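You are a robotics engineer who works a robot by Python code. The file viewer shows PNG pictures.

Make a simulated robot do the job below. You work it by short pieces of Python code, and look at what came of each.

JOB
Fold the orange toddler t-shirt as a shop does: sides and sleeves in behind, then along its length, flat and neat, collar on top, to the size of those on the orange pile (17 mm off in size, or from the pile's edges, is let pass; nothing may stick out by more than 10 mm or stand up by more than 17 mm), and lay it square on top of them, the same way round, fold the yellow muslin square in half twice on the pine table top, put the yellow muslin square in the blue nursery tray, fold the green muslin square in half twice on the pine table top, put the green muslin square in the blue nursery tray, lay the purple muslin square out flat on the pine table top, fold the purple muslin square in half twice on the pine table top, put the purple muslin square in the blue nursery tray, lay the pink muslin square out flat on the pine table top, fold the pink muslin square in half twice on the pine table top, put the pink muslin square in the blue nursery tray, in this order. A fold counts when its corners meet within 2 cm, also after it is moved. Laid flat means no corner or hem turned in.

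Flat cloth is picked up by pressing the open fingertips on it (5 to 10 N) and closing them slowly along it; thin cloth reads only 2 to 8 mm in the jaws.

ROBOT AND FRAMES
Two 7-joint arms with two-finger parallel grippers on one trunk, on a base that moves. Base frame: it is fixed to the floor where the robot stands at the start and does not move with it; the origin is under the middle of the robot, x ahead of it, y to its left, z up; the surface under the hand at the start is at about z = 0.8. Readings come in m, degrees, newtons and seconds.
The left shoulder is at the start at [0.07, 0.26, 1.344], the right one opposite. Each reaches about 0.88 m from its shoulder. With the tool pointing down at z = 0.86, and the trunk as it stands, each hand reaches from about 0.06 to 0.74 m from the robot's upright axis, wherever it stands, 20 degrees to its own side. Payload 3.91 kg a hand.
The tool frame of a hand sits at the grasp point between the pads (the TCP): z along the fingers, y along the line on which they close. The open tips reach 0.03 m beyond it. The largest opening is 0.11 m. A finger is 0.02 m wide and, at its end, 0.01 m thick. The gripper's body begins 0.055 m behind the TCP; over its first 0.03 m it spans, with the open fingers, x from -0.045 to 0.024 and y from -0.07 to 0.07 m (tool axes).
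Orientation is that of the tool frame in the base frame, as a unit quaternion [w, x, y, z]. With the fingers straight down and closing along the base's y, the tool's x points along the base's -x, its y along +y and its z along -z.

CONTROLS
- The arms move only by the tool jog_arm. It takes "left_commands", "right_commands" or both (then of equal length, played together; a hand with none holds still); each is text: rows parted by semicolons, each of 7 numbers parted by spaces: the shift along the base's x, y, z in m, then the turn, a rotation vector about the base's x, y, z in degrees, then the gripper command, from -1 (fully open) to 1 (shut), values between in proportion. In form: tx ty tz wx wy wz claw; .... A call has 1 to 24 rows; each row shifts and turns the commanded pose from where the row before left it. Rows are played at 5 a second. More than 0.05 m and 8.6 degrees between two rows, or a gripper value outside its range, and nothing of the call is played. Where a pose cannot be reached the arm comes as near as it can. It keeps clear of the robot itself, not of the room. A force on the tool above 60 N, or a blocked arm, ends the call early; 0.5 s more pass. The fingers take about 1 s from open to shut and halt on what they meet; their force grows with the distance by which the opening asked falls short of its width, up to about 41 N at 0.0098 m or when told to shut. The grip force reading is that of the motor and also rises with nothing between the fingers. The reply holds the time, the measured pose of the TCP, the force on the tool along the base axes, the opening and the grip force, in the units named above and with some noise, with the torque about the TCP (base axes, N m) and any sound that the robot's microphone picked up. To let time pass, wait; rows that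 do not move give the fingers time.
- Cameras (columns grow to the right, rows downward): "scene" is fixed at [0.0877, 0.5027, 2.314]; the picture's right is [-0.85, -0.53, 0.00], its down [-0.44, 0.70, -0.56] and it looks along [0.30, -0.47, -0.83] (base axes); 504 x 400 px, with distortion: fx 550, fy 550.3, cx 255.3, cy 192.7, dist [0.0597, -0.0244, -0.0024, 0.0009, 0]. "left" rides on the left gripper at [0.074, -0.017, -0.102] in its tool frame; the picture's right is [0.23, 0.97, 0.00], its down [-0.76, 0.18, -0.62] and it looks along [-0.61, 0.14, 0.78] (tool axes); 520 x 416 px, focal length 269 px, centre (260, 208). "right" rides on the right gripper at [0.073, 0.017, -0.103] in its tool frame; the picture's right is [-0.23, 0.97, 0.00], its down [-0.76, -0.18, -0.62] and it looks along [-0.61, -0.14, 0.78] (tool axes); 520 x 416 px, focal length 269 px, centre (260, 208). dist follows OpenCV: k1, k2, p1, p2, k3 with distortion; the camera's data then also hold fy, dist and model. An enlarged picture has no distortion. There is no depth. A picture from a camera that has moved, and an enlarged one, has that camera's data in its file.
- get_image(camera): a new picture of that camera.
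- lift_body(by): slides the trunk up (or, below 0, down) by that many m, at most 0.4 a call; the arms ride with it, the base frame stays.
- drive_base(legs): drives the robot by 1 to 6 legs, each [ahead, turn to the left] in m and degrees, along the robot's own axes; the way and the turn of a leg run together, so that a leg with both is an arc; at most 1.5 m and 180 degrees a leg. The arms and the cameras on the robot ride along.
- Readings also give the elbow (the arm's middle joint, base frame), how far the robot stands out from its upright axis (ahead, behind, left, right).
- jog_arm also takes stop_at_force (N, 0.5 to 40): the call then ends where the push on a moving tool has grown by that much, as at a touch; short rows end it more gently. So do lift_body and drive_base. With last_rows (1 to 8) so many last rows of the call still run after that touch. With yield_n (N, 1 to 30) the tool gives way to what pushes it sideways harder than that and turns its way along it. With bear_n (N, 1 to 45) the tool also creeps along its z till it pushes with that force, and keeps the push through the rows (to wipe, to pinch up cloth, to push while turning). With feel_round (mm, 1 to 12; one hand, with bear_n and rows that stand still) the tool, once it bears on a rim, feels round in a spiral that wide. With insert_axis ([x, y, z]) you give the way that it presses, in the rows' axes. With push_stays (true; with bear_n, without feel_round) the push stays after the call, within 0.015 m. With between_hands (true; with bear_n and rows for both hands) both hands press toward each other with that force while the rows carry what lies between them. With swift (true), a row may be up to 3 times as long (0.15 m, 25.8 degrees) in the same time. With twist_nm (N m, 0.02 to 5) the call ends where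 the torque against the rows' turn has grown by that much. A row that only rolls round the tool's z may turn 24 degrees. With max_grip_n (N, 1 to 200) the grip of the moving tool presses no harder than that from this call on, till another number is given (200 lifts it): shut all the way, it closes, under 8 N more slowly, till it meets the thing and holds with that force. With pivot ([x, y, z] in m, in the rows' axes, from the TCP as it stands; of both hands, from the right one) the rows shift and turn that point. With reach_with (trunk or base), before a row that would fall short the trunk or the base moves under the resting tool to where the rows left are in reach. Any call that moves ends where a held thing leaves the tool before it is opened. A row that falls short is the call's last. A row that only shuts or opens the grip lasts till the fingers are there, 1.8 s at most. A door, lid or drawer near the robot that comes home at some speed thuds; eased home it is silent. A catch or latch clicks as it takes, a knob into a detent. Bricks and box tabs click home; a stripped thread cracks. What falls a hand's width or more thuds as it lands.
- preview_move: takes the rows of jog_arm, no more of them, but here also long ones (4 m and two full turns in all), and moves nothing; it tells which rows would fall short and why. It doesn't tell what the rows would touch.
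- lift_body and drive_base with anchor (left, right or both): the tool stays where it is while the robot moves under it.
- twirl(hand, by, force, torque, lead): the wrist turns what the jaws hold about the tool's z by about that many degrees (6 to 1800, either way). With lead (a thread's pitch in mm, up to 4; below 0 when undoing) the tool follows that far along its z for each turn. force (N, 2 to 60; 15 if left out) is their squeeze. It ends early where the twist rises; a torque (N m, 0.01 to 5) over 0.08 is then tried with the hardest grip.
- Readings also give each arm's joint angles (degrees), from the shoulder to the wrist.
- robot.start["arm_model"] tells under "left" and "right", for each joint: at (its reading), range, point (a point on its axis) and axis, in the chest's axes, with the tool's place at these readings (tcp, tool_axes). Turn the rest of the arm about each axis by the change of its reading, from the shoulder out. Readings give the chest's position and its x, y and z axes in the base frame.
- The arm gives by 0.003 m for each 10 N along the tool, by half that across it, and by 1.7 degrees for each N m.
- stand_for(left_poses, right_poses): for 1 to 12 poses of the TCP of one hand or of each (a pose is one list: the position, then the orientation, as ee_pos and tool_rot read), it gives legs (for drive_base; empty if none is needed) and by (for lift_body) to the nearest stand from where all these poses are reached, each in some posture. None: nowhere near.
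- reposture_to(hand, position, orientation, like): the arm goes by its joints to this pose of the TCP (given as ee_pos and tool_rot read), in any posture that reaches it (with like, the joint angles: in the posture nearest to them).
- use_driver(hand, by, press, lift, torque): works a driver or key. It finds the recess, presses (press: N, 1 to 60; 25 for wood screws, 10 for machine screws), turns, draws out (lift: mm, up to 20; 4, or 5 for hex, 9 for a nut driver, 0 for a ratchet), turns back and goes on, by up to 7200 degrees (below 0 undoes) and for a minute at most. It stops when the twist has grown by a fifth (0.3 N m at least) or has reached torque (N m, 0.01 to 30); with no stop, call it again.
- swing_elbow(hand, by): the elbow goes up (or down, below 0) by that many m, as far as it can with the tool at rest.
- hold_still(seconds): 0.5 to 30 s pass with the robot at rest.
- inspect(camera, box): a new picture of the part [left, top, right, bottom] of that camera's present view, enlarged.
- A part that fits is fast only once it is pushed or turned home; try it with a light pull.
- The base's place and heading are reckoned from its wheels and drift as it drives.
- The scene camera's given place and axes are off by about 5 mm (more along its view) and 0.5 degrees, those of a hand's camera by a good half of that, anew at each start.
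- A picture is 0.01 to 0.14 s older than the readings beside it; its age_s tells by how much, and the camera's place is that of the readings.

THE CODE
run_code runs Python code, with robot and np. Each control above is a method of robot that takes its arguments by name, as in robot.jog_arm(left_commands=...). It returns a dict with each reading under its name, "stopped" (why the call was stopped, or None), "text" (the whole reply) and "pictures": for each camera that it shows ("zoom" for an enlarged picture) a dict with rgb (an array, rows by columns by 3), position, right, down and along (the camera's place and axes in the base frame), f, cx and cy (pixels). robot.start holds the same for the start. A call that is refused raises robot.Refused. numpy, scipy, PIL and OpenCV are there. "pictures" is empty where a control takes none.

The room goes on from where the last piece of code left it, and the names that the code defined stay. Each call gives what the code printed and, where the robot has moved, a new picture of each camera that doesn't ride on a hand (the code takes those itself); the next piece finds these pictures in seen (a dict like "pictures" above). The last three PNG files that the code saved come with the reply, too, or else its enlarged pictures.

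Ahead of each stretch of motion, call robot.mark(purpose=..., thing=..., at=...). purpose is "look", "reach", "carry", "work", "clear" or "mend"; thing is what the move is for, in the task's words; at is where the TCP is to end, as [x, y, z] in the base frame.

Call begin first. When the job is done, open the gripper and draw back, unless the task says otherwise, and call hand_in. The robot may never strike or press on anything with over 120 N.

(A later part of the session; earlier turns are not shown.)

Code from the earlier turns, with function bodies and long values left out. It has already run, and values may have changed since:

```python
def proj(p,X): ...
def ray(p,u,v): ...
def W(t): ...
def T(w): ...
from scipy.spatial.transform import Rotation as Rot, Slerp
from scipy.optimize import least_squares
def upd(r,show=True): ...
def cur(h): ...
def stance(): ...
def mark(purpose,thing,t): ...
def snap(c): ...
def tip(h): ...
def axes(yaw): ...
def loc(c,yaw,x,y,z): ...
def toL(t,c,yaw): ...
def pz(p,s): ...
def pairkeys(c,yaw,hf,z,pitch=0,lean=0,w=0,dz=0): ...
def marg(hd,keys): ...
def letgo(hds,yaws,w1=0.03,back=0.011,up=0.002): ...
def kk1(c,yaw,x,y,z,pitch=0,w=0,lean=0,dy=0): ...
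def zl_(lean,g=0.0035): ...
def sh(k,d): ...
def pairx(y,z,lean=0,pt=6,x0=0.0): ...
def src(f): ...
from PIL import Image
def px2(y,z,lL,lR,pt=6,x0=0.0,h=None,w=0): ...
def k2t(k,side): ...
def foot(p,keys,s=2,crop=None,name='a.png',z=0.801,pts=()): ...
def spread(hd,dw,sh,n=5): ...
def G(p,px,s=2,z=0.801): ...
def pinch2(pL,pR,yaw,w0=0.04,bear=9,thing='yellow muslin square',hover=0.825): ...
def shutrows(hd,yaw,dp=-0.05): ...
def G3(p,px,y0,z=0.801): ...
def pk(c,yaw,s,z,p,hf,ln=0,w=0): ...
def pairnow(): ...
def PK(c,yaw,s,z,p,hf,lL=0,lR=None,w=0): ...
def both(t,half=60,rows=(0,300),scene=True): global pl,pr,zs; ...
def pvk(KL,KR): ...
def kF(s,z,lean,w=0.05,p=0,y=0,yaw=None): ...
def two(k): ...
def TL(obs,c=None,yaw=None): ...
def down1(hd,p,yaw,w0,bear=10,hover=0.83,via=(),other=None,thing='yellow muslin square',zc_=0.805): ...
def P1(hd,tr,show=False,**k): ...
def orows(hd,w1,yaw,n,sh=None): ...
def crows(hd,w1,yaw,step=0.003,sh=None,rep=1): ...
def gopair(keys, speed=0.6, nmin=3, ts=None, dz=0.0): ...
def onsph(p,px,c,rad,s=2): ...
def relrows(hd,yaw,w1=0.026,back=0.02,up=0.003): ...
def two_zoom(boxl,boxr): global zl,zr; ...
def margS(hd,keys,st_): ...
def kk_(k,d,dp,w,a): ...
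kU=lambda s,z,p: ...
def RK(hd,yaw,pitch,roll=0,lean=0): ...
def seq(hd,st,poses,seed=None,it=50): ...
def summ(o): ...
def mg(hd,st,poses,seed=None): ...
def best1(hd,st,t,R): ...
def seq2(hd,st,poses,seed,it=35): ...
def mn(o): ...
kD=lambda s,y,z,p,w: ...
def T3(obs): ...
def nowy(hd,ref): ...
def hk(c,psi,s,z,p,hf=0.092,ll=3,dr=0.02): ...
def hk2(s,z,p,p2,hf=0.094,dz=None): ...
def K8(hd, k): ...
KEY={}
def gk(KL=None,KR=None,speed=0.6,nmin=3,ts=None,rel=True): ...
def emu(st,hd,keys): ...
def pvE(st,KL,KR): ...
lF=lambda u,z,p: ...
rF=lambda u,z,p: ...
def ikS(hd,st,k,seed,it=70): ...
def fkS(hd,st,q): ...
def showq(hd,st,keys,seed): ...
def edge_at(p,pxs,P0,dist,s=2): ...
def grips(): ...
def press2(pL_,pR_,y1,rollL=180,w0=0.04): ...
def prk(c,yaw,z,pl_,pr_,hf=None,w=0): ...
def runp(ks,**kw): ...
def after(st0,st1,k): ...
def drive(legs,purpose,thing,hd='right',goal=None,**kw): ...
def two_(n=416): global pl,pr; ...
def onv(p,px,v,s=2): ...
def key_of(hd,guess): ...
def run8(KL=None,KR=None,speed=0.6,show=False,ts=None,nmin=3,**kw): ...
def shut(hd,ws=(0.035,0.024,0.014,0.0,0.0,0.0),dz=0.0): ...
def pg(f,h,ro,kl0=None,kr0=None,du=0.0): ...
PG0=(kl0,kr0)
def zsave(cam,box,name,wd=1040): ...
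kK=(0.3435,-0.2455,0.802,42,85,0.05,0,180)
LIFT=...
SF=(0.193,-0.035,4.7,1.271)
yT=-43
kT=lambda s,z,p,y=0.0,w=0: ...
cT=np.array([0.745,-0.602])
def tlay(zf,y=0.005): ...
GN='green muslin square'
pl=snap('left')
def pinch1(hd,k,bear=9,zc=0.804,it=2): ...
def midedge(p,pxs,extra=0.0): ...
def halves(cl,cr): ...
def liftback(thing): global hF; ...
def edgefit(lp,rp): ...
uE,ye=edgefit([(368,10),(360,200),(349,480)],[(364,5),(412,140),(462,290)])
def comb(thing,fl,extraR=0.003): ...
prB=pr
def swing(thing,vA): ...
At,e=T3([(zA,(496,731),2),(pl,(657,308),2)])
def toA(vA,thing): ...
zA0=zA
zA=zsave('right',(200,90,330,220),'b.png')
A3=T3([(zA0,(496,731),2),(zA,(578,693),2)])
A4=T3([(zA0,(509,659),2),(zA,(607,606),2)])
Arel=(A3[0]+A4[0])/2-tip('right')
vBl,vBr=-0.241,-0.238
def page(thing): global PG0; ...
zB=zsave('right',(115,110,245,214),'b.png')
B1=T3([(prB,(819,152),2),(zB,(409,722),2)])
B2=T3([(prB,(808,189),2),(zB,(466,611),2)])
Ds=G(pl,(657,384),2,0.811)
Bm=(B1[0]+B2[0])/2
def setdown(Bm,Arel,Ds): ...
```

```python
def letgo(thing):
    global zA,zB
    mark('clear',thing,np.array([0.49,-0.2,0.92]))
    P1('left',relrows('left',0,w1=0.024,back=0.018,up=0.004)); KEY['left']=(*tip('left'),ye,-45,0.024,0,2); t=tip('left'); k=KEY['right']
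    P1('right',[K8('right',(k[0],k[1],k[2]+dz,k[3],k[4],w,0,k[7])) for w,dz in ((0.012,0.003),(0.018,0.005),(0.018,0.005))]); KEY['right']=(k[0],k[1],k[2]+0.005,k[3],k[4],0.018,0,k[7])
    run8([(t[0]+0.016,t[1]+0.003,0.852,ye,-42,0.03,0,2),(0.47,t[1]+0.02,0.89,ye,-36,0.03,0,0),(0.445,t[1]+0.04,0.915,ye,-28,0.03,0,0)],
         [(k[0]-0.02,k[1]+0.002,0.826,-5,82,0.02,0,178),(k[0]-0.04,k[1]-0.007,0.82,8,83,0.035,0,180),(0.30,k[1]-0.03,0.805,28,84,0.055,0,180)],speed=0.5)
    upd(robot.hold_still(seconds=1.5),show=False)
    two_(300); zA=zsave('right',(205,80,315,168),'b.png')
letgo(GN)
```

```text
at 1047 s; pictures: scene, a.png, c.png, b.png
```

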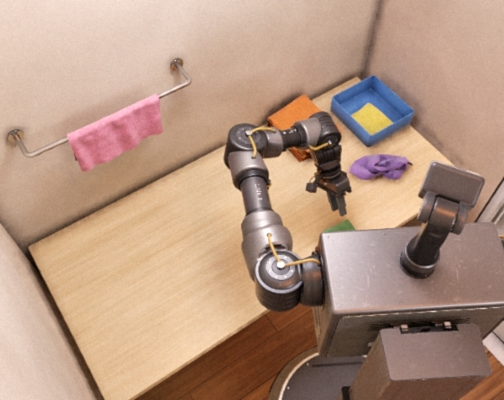

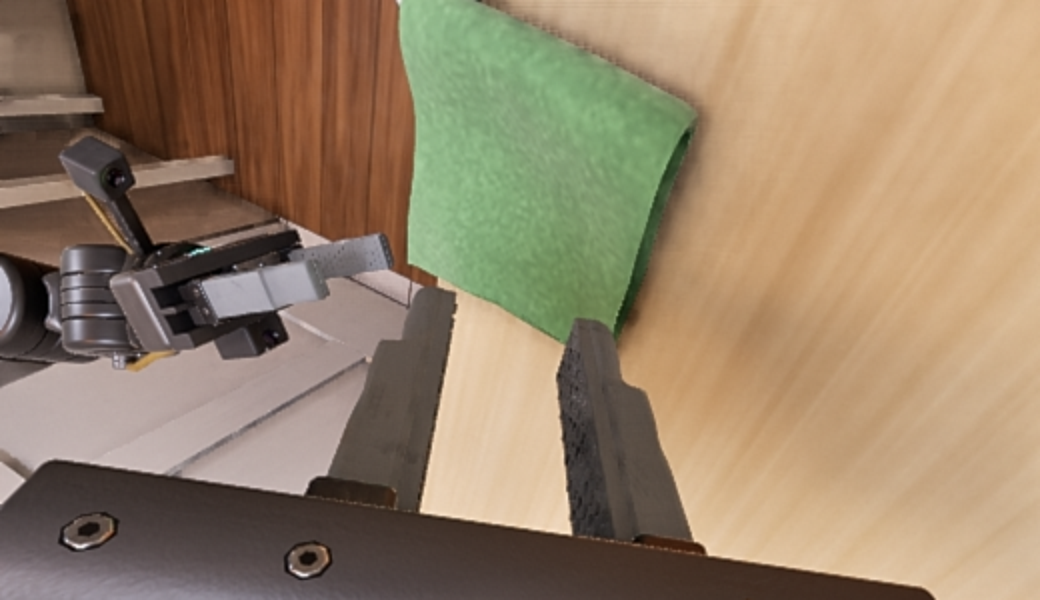

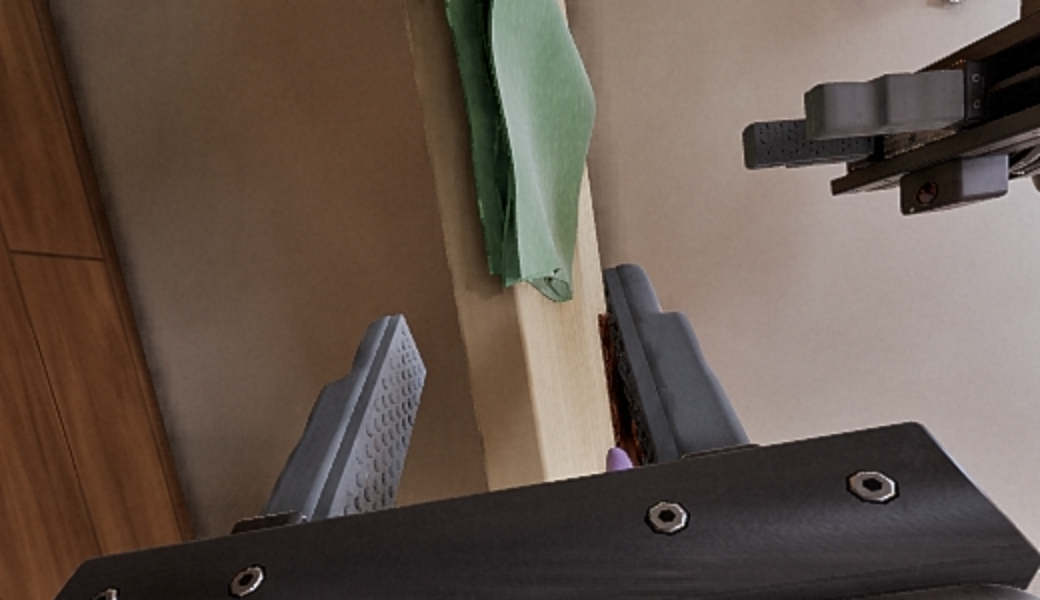

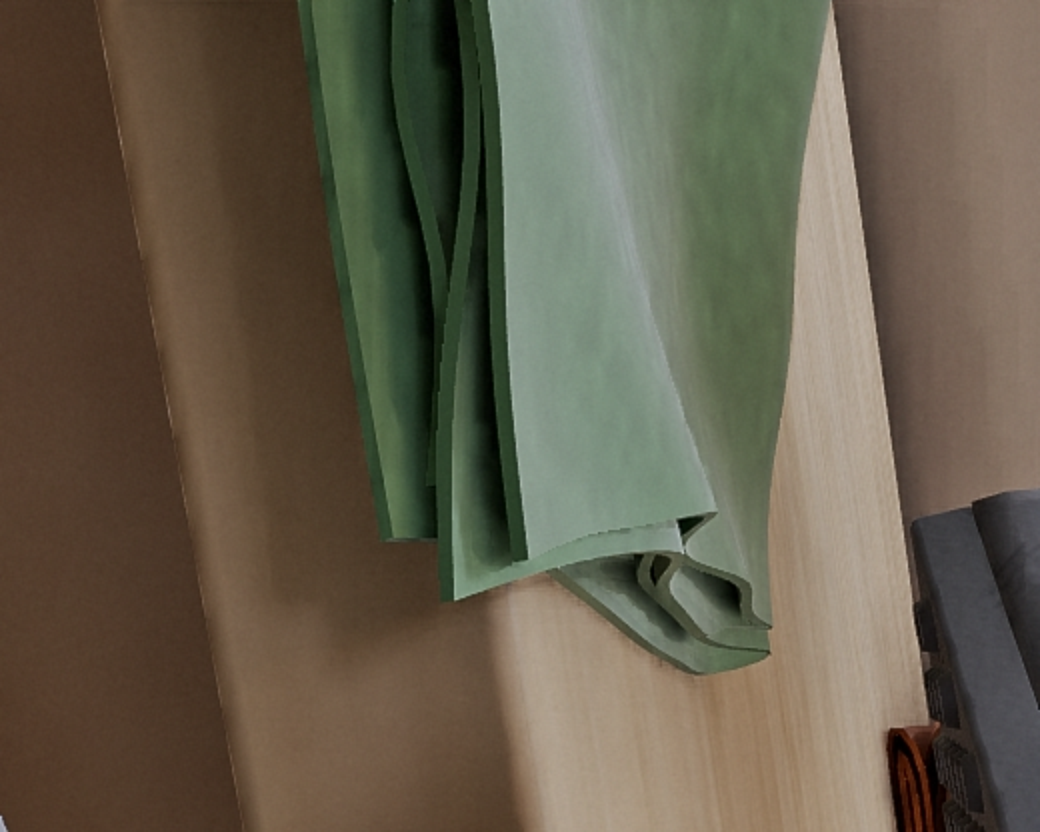

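```python
print('top',T3([(zA,(448,600),2),(pl,(408,263),2)]),T3([(zA,(520,560),2),(pl,(408,263),2)]))
def onu(p,px,u,s=2):
    o,d=ray(p,*pz(px,s)); o,d=T(o),T(d); return o+d*(u-o[0])/d[0]
Ks=np.array([onu(zA,x,u_) for x,u_ in (((386,541),0.334),((430,487),0.339),((448,600),0.333),((520,560),0.337))]); print(Ks.round(4)); Km=Ks.mean(0)
def toK(Km,thing,kLidle):
    global kK
    u_=uE-0.0095; kK=(u_,Km[1]+(u_-Km[0])*0.9,0.803,42,85,0.05,0,180)
    mark('reach',thing,K8('right',kK)[0])
    run8([(0.5,-0.1,0.95,-15,-15,0.03,2,0),kLidle],[(kK[0]-0.023,kK[1]-0.02,0.803,40,85,0.052,0,180),kK],speed=0.7,show=True)
toK(Km,GN,(0.55,-0.02,0.95,-30,0,0.035,5,0)); zA0=zA
zA=zsave('right',(190,110,320,214),'b.png')
```

```text
top (array([ 0.329, -0.253,  0.8  ]), array([0.001, 0.001])) (array([ 0.333, -0.251,  0.804]), array([0.001, 0.001]))
[[ 0.334 -0.249  0.795]
 [ 0.339 -0.245  0.798]
 [ 0.333 -0.254  0.799]
 [ 0.337 -0.252  0.804]]
t=1049.5 stance [  0.051  -0.004 -30.676   1.27 ]
  l p [ 0.551 -0.018  0.98 ] z [-0.04 -0.07 -1.  ] x [ 0.5   0.86 -0.09] w 0.0342 g 0.0 F [ 0.5 -0.3 -0.2] q [ 100   40 -111  123  -69    0   82] elb [0.62 0.22 1.31]
  r p [ 0.322 -0.262  0.806] z [ 0.74  0.67 -0.09] x [-0.67  0.74 -0.  ] w 0.0505 g 0.1 F [-0.1  0.6 -0.2] q [ 21  42 -82  96   8  24 121] elb [-0.04 -0.52  0.99]
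at 1050 s; pictures: scene, b.png
```

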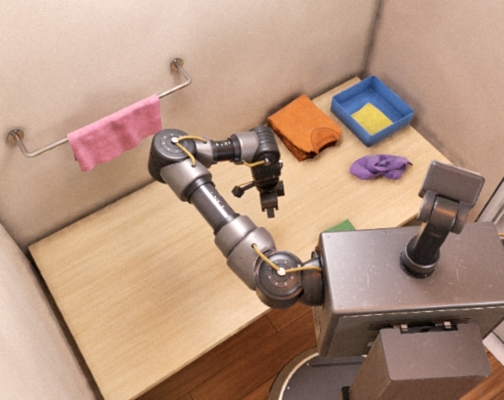

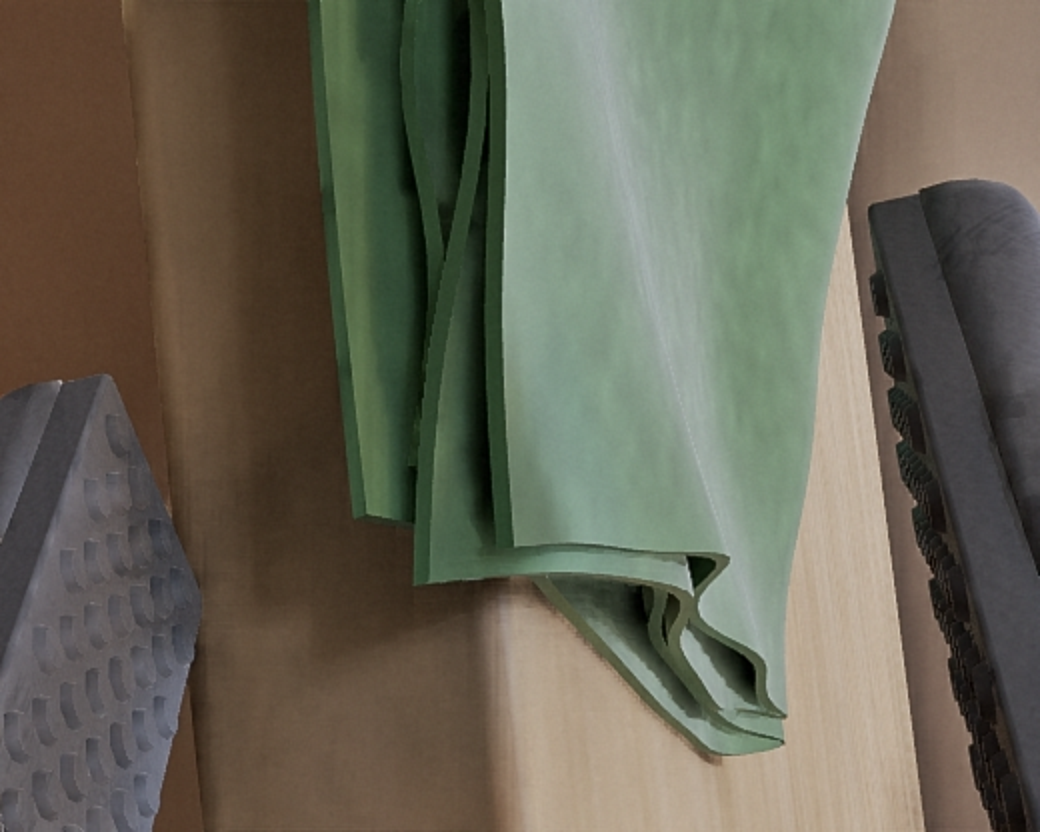

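```python
for n_,a_,b_ in (('L1',(386,541),(359,516)),('L2',(430,487),(411,465)),('L3',(448,600),(421,584)),('L4',(520,560),(505,545))):
    X,e=T3([(zA0,a_,2),(zA,b_,2)]); print(n_,X,e,toL(X,tip('right'),42))
print(tip('right').round(4),'edge',[onz for onz in [G(zA,(495,700),2,0.799).round(4)]])
```

```text
L1 [ 0.334 -0.249  0.795] [0. 0.] [-0.012  0.002  0.795]
L2 [ 0.336 -0.246  0.799] [0. 0.] [-0.008  0.002  0.799]
L3 [ 0.335 -0.254  0.799] [0. 0.] [-0.014 -0.003  0.799]
L4 [ 0.337 -0.252  0.804] [0. 0.] [-0.012 -0.003  0.804]
[ 0.344 -0.242  0.803] edge [array([ 0.35 , -0.26 ,  0.799])]
at 1050 s; pictures: none, as the robot has not moved
```

```python
def scoop(adv=0.009):
    global zA
    k=KEY['right']; a_=axes(k[3])[0]; q=np.array(k[:3])+a_*adv
    run8(None,[(k[0],k[1],0.814,k[3],85,0.034,0,180),(k[0],k[1],0.8235,k[3],85,0.024,0,180),(k[0]+a_[0]*0.003,k[1]+a_[1]*0.003,0.825,k[3],85,0.024,0,180),(q[0],q[1],0.825,k[3],85,0.024,0,180)],speed=0.13,show=True)
    zA=zsave('right',(190,110,320,214),'b.png')
scoop()
```

```text
t=1051.2 stance [  0.051  -0.004 -30.671   1.268]
  l p [ 0.551 -0.018  0.98 ] z [-0.05 -0.07 -1.  ] x [ 0.5   0.86 -0.08] w 0.0342 g 0.1 F [ 0.4 -0.2 -0.2] q [ 100   40 -111  123  -69    0   82] elb [0.62 0.22 1.31]
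  r p [ 0.328 -0.258  0.827] z [ 0.74  0.67 -0.09] x [-0.67  0.74 -0.  ] w 0.0255 g 0.0 F [-0.1  0.4 -0.3] q [ 23  44 -83 101   8  20 122] elb [-0.04 -0.53  1.  ]
at 1051 s; pictures: scene, b.png
```

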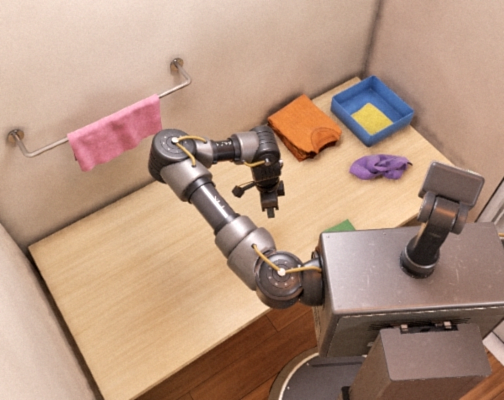

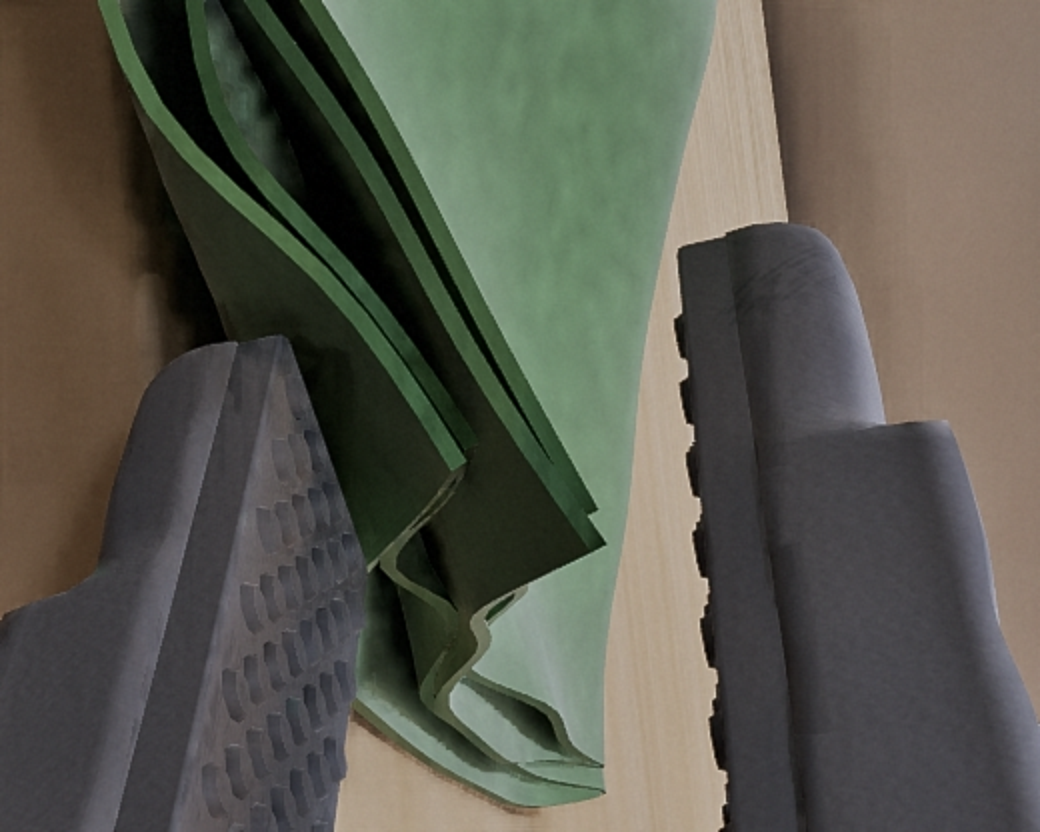

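```python
def inhand(p,px,lat):
    o,d=ray(p,*pz(px,2)); o,d=T(o),T(d); t=tip('right'); b_=axes(42)[1]; X=o+d*((t-o)@b_+lat)/(d@b_); return toL(X,t,42)
for n_,px,lat in (('L1',(460,466),0.002),('L2',(475,446),0.002),('L3',(598,547),-0.003),('L4',(595,511),-0.003)): print(n_,inhand(zA,px,lat))
```

```text
L1 [-0.009  0.002  0.823]
L2 [-0.006  0.002  0.824]
L3 [-0.013 -0.003  0.832]
L4 [-0.008 -0.003  0.831]
at 1051 s; pictures: none, as the robot has not moved
```

```python
k=KEY['right']; a_=axes(42)[0]; q=np.array(k[:3])
mark('carry',GN,K8('right',LIFT[-1])[0])
seq_=[(0.003,0.825,0.024),(0.005,0.822,0.018),(0.005,0.819,0.012),(0.005,0.816,0),(0.005,0.815,0),(0.005,0.815,0)]
r=P1('right',[K8('right',(*(q-a_*d)[:2],z,42,85,w,0,180)) for d,z,w in seq_]); KEY['right']=(*(q-a_*0.005)[:2],0.815,42,85,0,0,180); print(grips())
zA=zsave('right',(190,90,320,194),'b.png')
```

```text
{'left': (0.0342, 0.1), 'right': (0.0046, 7.0)}
at 1053 s; pictures: scene, b.png
```

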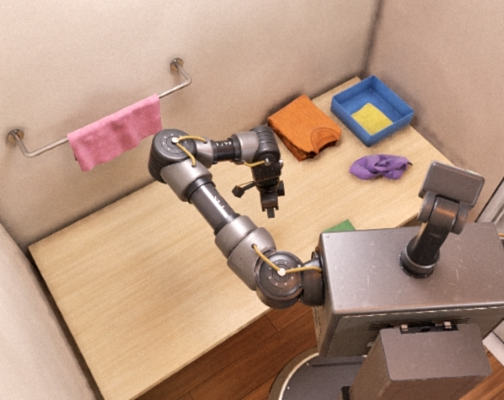

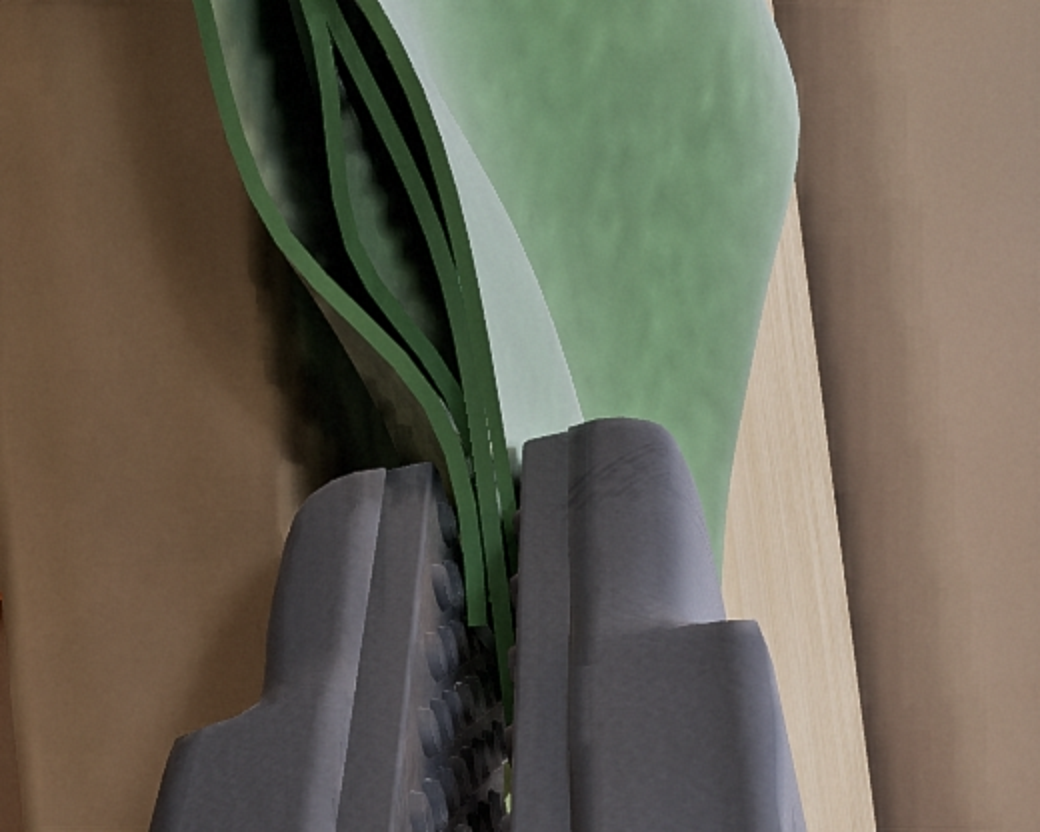

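```python
print(inhand(zA,(478,625),0.002),inhand(zA,(508,725),-0.003),inhand(zA,(470,440),0.005))
zB=zsave('right',(225,132,275,187),'b.png')
```

```text
[-0.009  0.002  0.815] [-0.013 -0.003  0.816] [0.013 0.005 0.812]
at 1053 s; pictures: b.png
```

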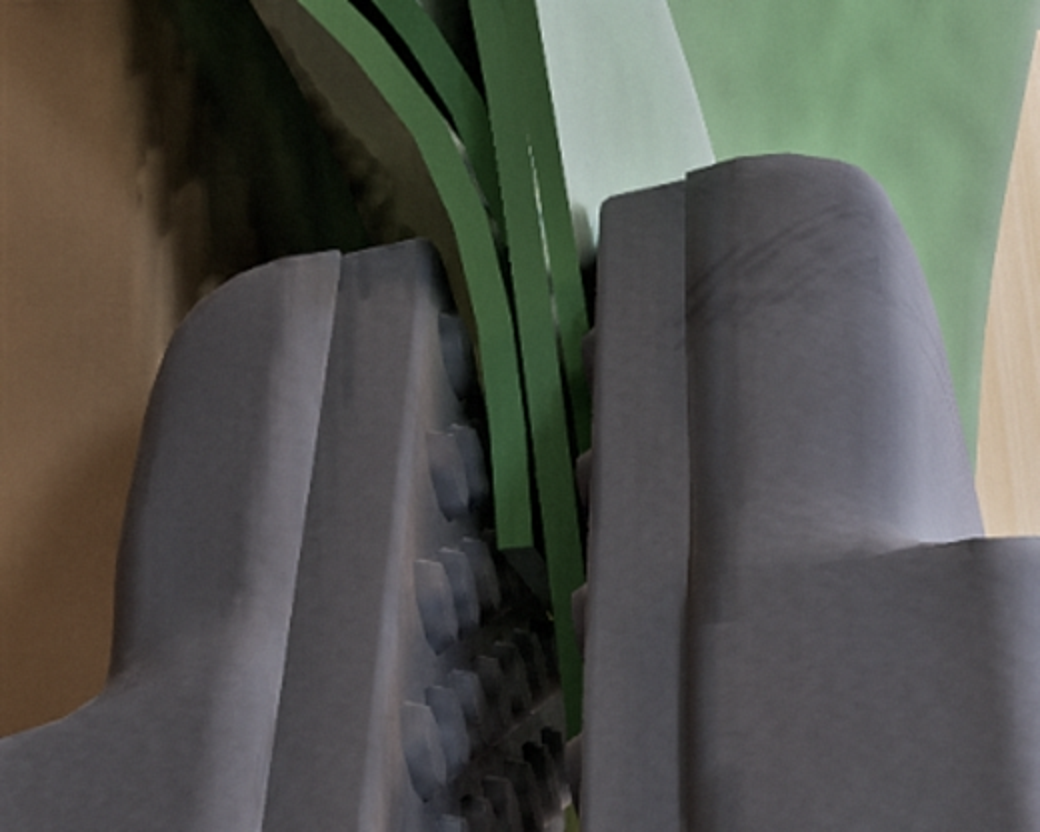

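```python
LF=[(0.349,-0.239,0.84,45,76,0,0,180)]+LIFT[1:]
run8(None,LF,speed=0.6,show=True); print(grips())
pr=snap('right'); Image.fromarray(pr['rgb'][:300]).resize((1040,600),Image.BICUBIC).save('c.png')
zA=zsave('right',(190,80,320,184),'b.png'); zs=zsave('scene',(340,160,430,232),'a.png')
```

```text
t=1060.4 stance [  0.051  -0.004 -30.671   1.269]
  l p [ 0.551 -0.018  0.98 ] z [-0.05 -0.07 -1.  ] x [ 0.5   0.86 -0.08] w 0.0342 g 0.0 F [ 0.2 -0.  -0.3] q [ 100   40 -111  123  -69    0   82] elb [0.62 0.22 1.31]
  r p [ 0.389 -0.292  1.075] z [ 0.03  0.08 -1.  ] x [-0.91 -0.42 -0.06] w 0.0046 g 7.0 F [-0.3  0.5 -0.1] q [ 111   15 -104  116  -68   14  137] elb [ 0.24 -0.5   1.39]
{'left': (0.0342, 0.0), 'right': (0.0046, 7.0)}
at 1061 s; pictures: scene, c.png, b.png, a.png
```

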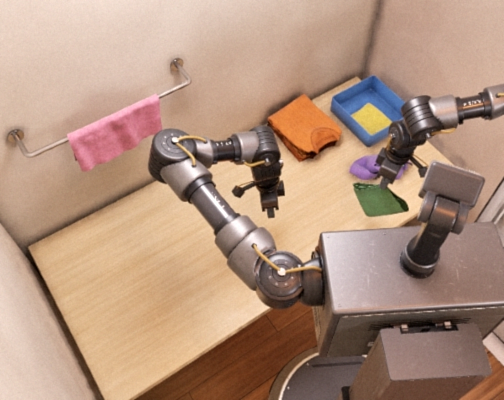

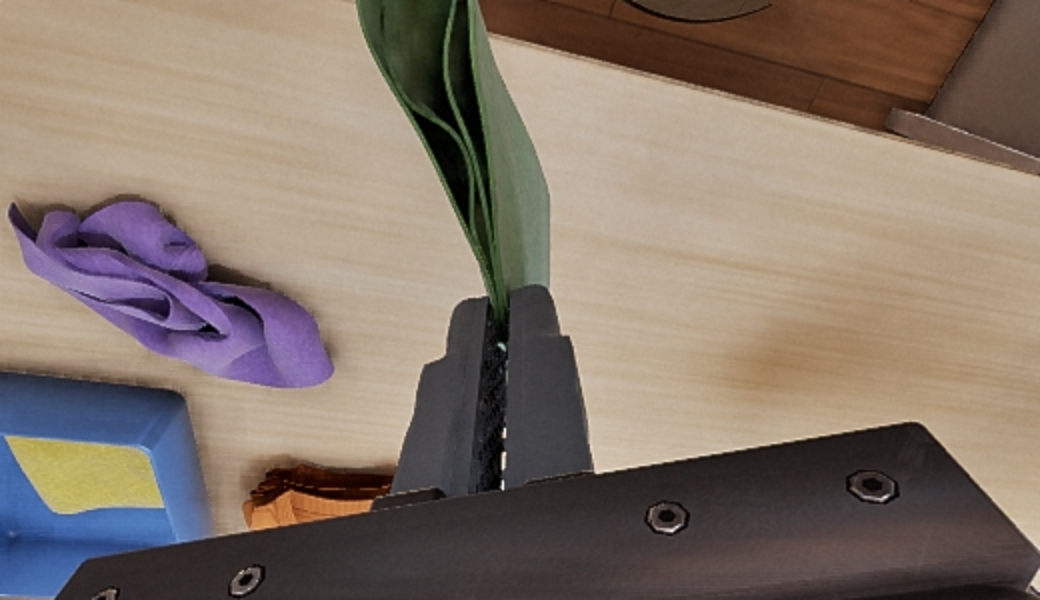

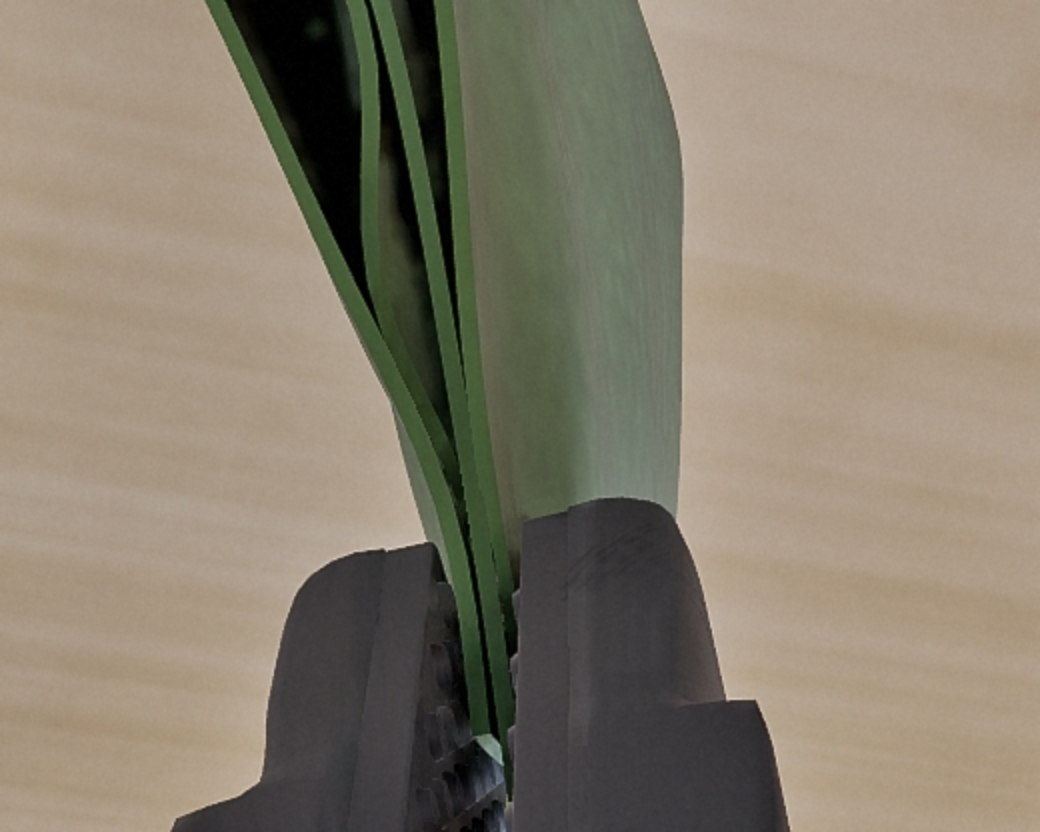

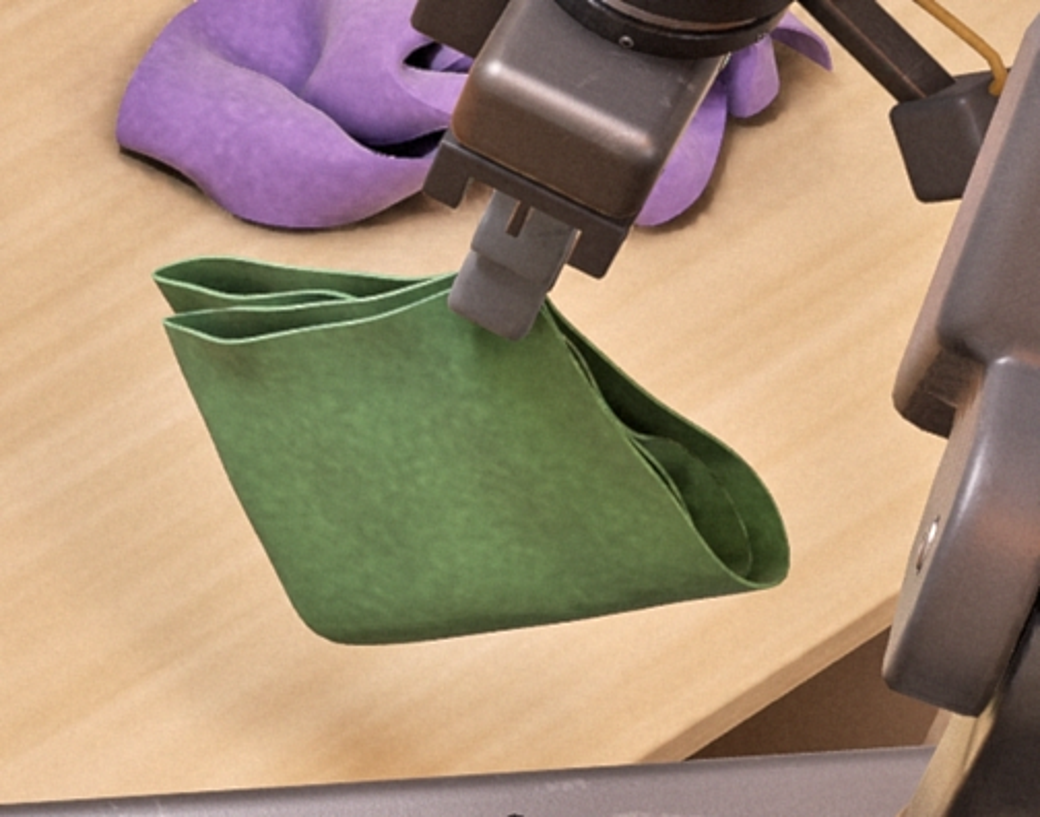

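```python
def totray(thing):
    global pr,zs
    drive([[0.147,float(4.9-stance()[2])]],'carry',thing,goal=SF)
    R=cur('right')[1]; s_=least_squares(lambda x: Rot.from_matrix(RK('right',x[0],x[1],0,x[2])@R.T).as_rotvec(),[-30,0,0]); KEY['right']=(*tip('right'),s_.x[0],s_.x[1],0,s_.x[2],0)
    mark('carry',thing,loc(cT,yT,-0.08,0,0.87))
    run8(None,[(0.68,-0.33,1.065,-38,8,0,0,0),kT(0.0,1.05,22,0.008)],speed=0.7,show=True)
    pr=snap('right'); Image.fromarray(pr['rgb'][:300]).resize((1040,600),Image.BICUBIC).save('c.png'); zs=zsave('scene',(320,50,430,138),'b.png')
totray(GN)
```

```text
t=1063.3 stance [ 0.192 -0.037  5.525  1.269]
  l p [0.605 0.248 0.981] z [ 0.01 -0.09 -1.  ] x [-0.11  0.99 -0.09] w 0.0342 g 0.1 F [ 0.4  0.1 -0.2] q [ 100   40 -111  123  -69    0   82] elb [0.52 0.48 1.31]
  r p [ 0.636 -0.07   1.075] z [-0.03  0.08 -1.  ] x [-0.49 -0.87 -0.06] w 0.0044 g 7.3 F [-0.6  0.1 -0.3] q [ 111   15 -104  116  -69   15  137] elb [ 0.64 -0.32  1.39]
None
t=1068.2 stance [ 0.193 -0.036  5.525  1.269]
  l p [0.606 0.248 0.98 ] z [ 0.   -0.09 -1.  ] x [-0.11  0.99 -0.09] w 0.0342 g 0.0 F [ 0.6  0.4 -0.4] q [ 100   40 -111  123  -69    0   82] elb [0.52 0.48 1.31]
  r p [ 0.742 -0.589  1.077] z [ 0.27 -0.26 -0.93] x [-0.68 -0.73  0.  ] w 0.0044 g 6.4 F [-0.3 -0.  -0.1] q [ 129   68 -133   98  -76   -9   74] elb [ 0.46 -0.62  1.35]
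at 1069 s; pictures: scene, c.png, b.png
```

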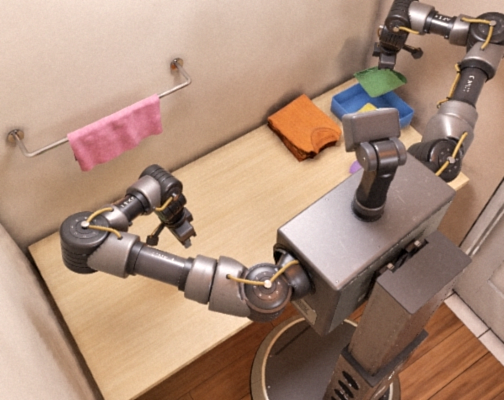

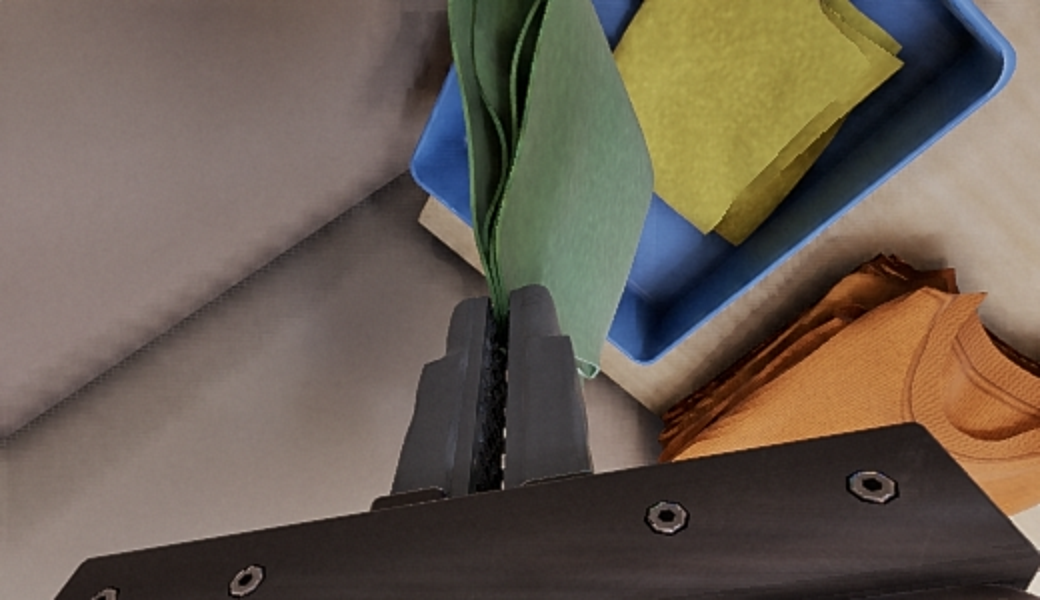

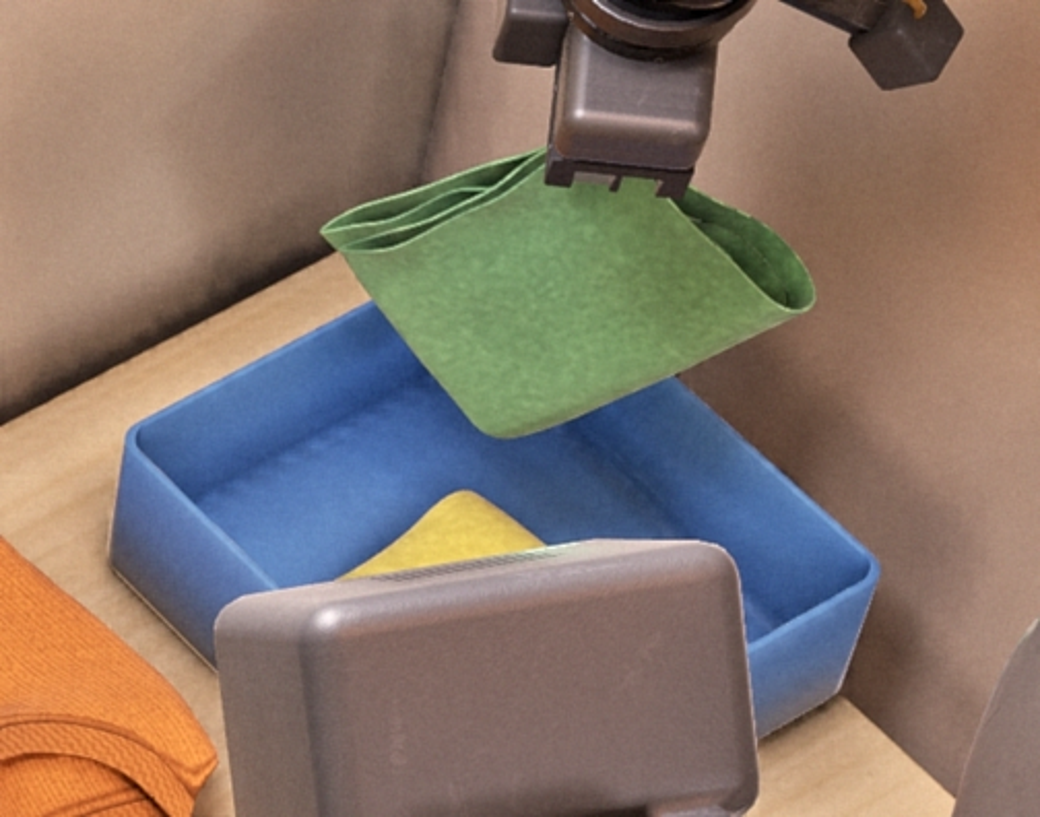

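```python
print('rim',[G(pr,x,2,0.875).round(3) for x in ((1016,62),(643,364),(411,172),(830,215))])
print('yellow K,D,Dp',[G(pr,x,2,z_).round(3) for x,z_ in (((904,63),0.808),((706,235),0.815),((737,246),0.807))],'C',toL(G(zs,(462,490),2,0.818),cT,yT))
t=tip('right')
for rad in (0.14,0.15,0.16): X=onsph(zs,(500,438),t,rad); print(rad,toL(X,t,yT),((proj(pr,W(X))+0.5)*2).round(0))
```

```text
rim [array([ 0.644, -0.506,  0.875]), array([ 0.853, -0.505,  0.875]), array([ 0.854, -0.693,  0.875]), array([ 0.72 , -0.505,  0.875])]
yellow K,D,Dp [array([ 0.668, -0.52 ,  0.808]), array([ 0.788, -0.527,  0.815]), array([ 0.784, -0.505,  0.807])] C [0.051 0.004 0.818]
0.14 [-0.009 -0.006  0.91 ] [647. 145.]
0.15 [ 0.002 -0.007  0.9  ] [630. 138.]
0.16 [ 0.011 -0.008  0.89 ] [614. 132.]
at 1069 s; pictures: none, as the robot has not moved
```

```python
cT=np.array([0.749,-0.599])
def tlay(d,y=0.008,s0=0.0):
    return [kT(s0+0.036,0.995+d,29,y),kT(s0+0.05,0.958+d,32,y),kT(s0+0.038,0.943+d,34,y),kT(s0+0.01,0.934+d,36,y*0.8),kT(s0-0.022,0.912+d,37,y*0.6),kT(s0-0.052,0.877+d,36,y*0.4)]
run8(None,tlay(0.018),speed=0.4,show=True)
pr=snap('right'); Image.fromarray(pr['rgb'][:300]).resize((1040,600),Image.BICUBIC).save('c.png')
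```

```text
t=1072.1 stance [ 0.193 -0.037  5.525  1.268]
  l p [0.606 0.248 0.98 ] z [ 0.   -0.09 -1.  ] x [-0.11  0.99 -0.09] w 0.0342 g 0.0 F [ 0.6 -0.1 -0.4] q [ 100   40 -110  123  -69    0   82] elb [0.52 0.48 1.31]
  r p [ 0.7   -0.548  0.919] z [ 0.43 -0.4  -0.81] x [-0.68 -0.73 -0.  ] w 0.0044 g 6.3 F [-0.5  0.1 -0.1] q [  94   70 -124  113  -61  -46   88] elb [ 0.47 -0.62  1.26]
at 1072 s; pictures: scene, c.png
```

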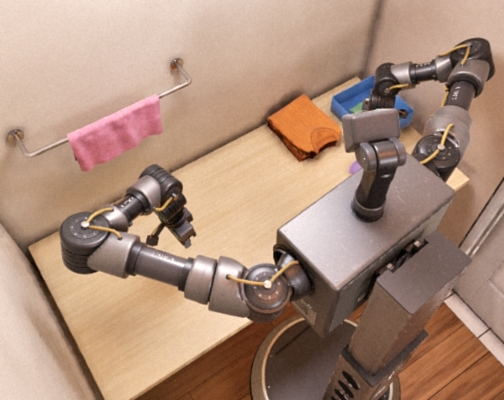

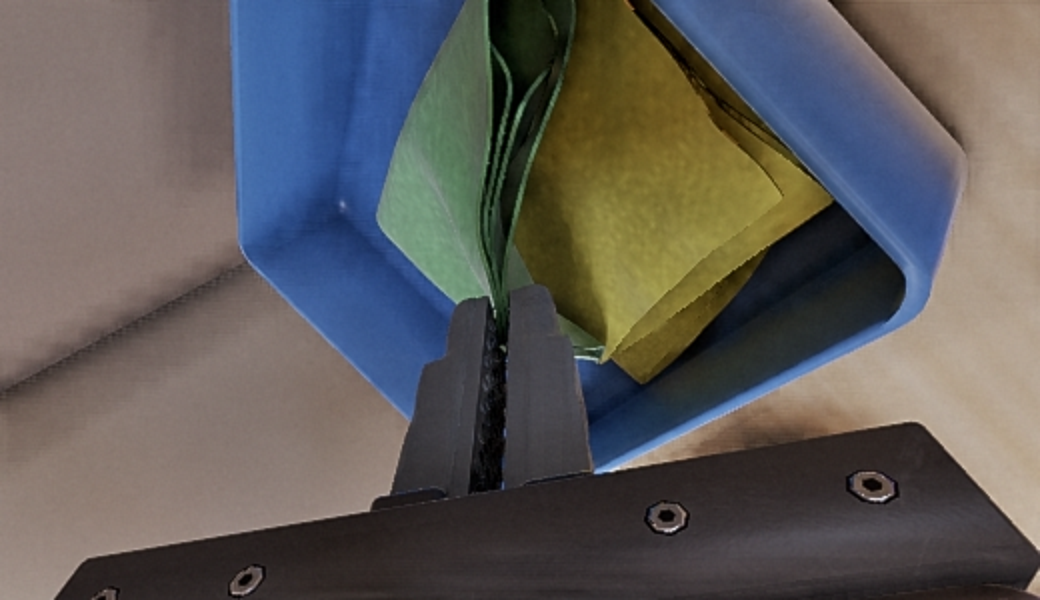

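```python
for z_ in (0.81,0.82): C_=G(pr,(378,218),2,z_); print(C_.round(3),toL(C_,cT,yT),np.linalg.norm(C_-tip('right')))
print('gD',[G(pr,(600,357),2,z_).round(3) for z_ in (0.81,0.82,0.83)],'yD',G(pr,(604,362),2,0.815).round(3),"yD'",G(pr,(641,384),2,0.807).round(3),'yK1',G(pr,(783,197),2,0.81).round(3))
zA=zsave('right',(255,135,345,207),'b.png')
```

```text
[ 0.834 -0.664  0.81 ] [0.106 0.011 0.81 ] 0.18026240919970524
[ 0.821 -0.657  0.82 ] [0.092 0.006 0.82 ] 0.1631126434048324
gD [array([ 0.786, -0.529,  0.81 ]), array([ 0.776, -0.53 ,  0.82 ]), array([ 0.765, -0.531,  0.83 ])] yD [ 0.782 -0.526  0.815] yD' [ 0.783 -0.506  0.807] yK1 [ 0.679 -0.531  0.81 ]
at 1072 s; pictures: b.png
```

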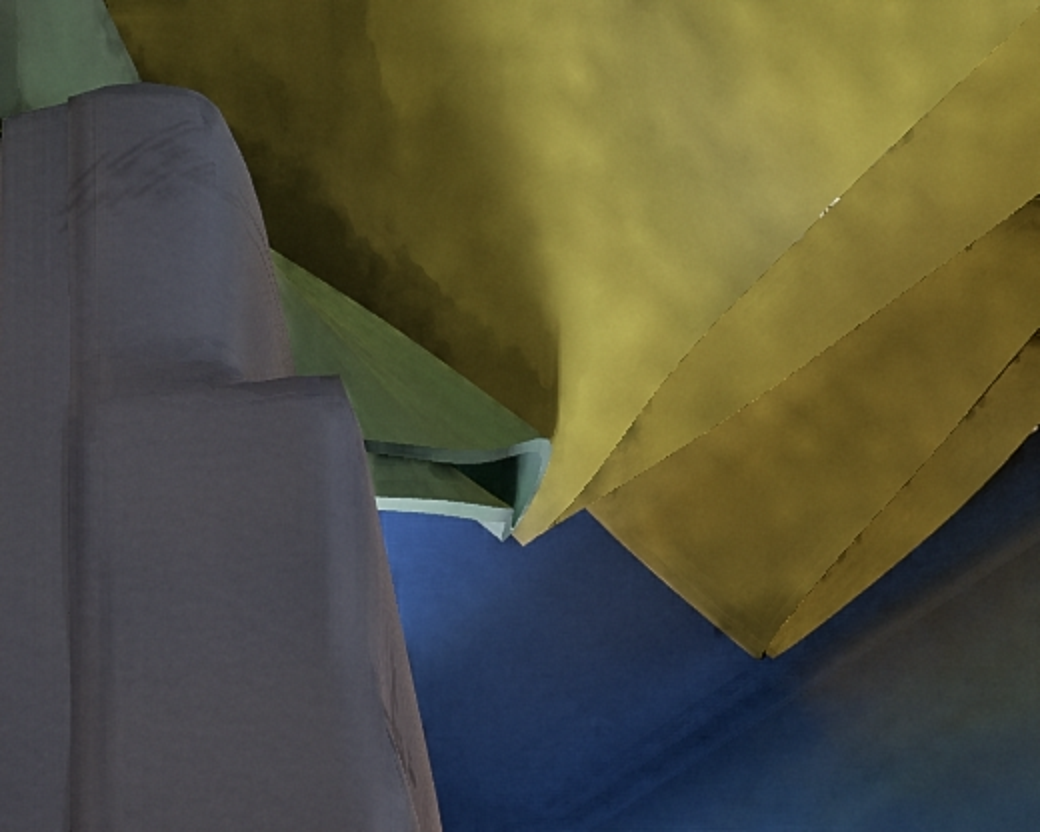

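```python
def trayrel(thing,sE,zE,pE,y=0.002):
    global pr,zA
    k=KEY['right']; run8(None,[kT((toL(k[:3],cT,yT)[0]+2*sE)/3,(k[2]+zE)/2,(k[4]+pE)/2+1,y),kT(sE,zE,pE,y)],speed=0.3,show=True)
    zA=zsave('right',(130,20,400,236),'a.png')
    mark('clear',thing,loc(cT,yT,-0.07,0,0.99))
    tr=[K8('right',kT(sE-ds,zE+dz,pE-dp,y,w)) for ds,dz,dp,w in ((0.004,0.001,1,0.014),(0.008,0.002,3,0.024),(0.012,0.003,5,0.03),(0.014,0.006,7,0.03))]
    P1('right',tr); KEY['right']=kT(sE-0.014,zE+0.006,pE-7,y,0.03)
    run8(None,[kT(sE-0.014,zE+0.035,8,y,0.03),kT(sE-0.005,0.92,5,0.01,0.03),(0.712,-0.528,0.955,yT,3,0.03,0,0)],speed=0.45,show=True)
    pr=snap('right'); Image.fromarray(pr['rgb'][:250]).resize((1040,500),Image.BICUBIC).save('c.png')
trayrel(GN,-0.071,0.838,20); zB=zsave('right',(240,10,330,82),'b.png')
```

```text
t=1074.2 stance [ 0.193 -0.036  5.525  1.268]
  l p [0.606 0.248 0.98 ] z [ 0.   -0.09 -1.  ] x [-0.11  0.99 -0.09] w 0.0342 g 0.1 F [ 0.4 -0.  -0.4] q [ 100   40 -110  123  -69    0   82] elb [0.52 0.48 1.31]
  r p [ 0.691 -0.543  0.867] z [ 0.25 -0.24 -0.94] x [-0.68 -0.73  0.  ] w 0.0044 g 6.7 F [-0.2  0.1  0.1] q [  89   69 -122  103  -54  -27   79] elb [ 0.48 -0.61  1.25]
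t=1077.1 stance [ 0.193 -0.036  5.525  1.27 ]
  l p [0.606 0.248 0.98 ] z [ 0.   -0.09 -1.  ] x [-0.11  0.99 -0.09] w 0.0342 g 0.0 F [ 0.5  0.  -0.4] q [ 100   40 -111  123  -69    0   82] elb [0.52 0.48 1.31]
  r p [ 0.711 -0.526  0.985] z [ 0.04 -0.04 -1.  ] x [-0.68 -0.73  0.  ] w 0.0300 g 0.1 F [-0.4  0.4 -0.2] q [ 104   67 -116   95  -77    2   76] elb [ 0.49 -0.61  1.3 ]
at 1077 s; pictures: scene, a.png, c.png, b.png
```

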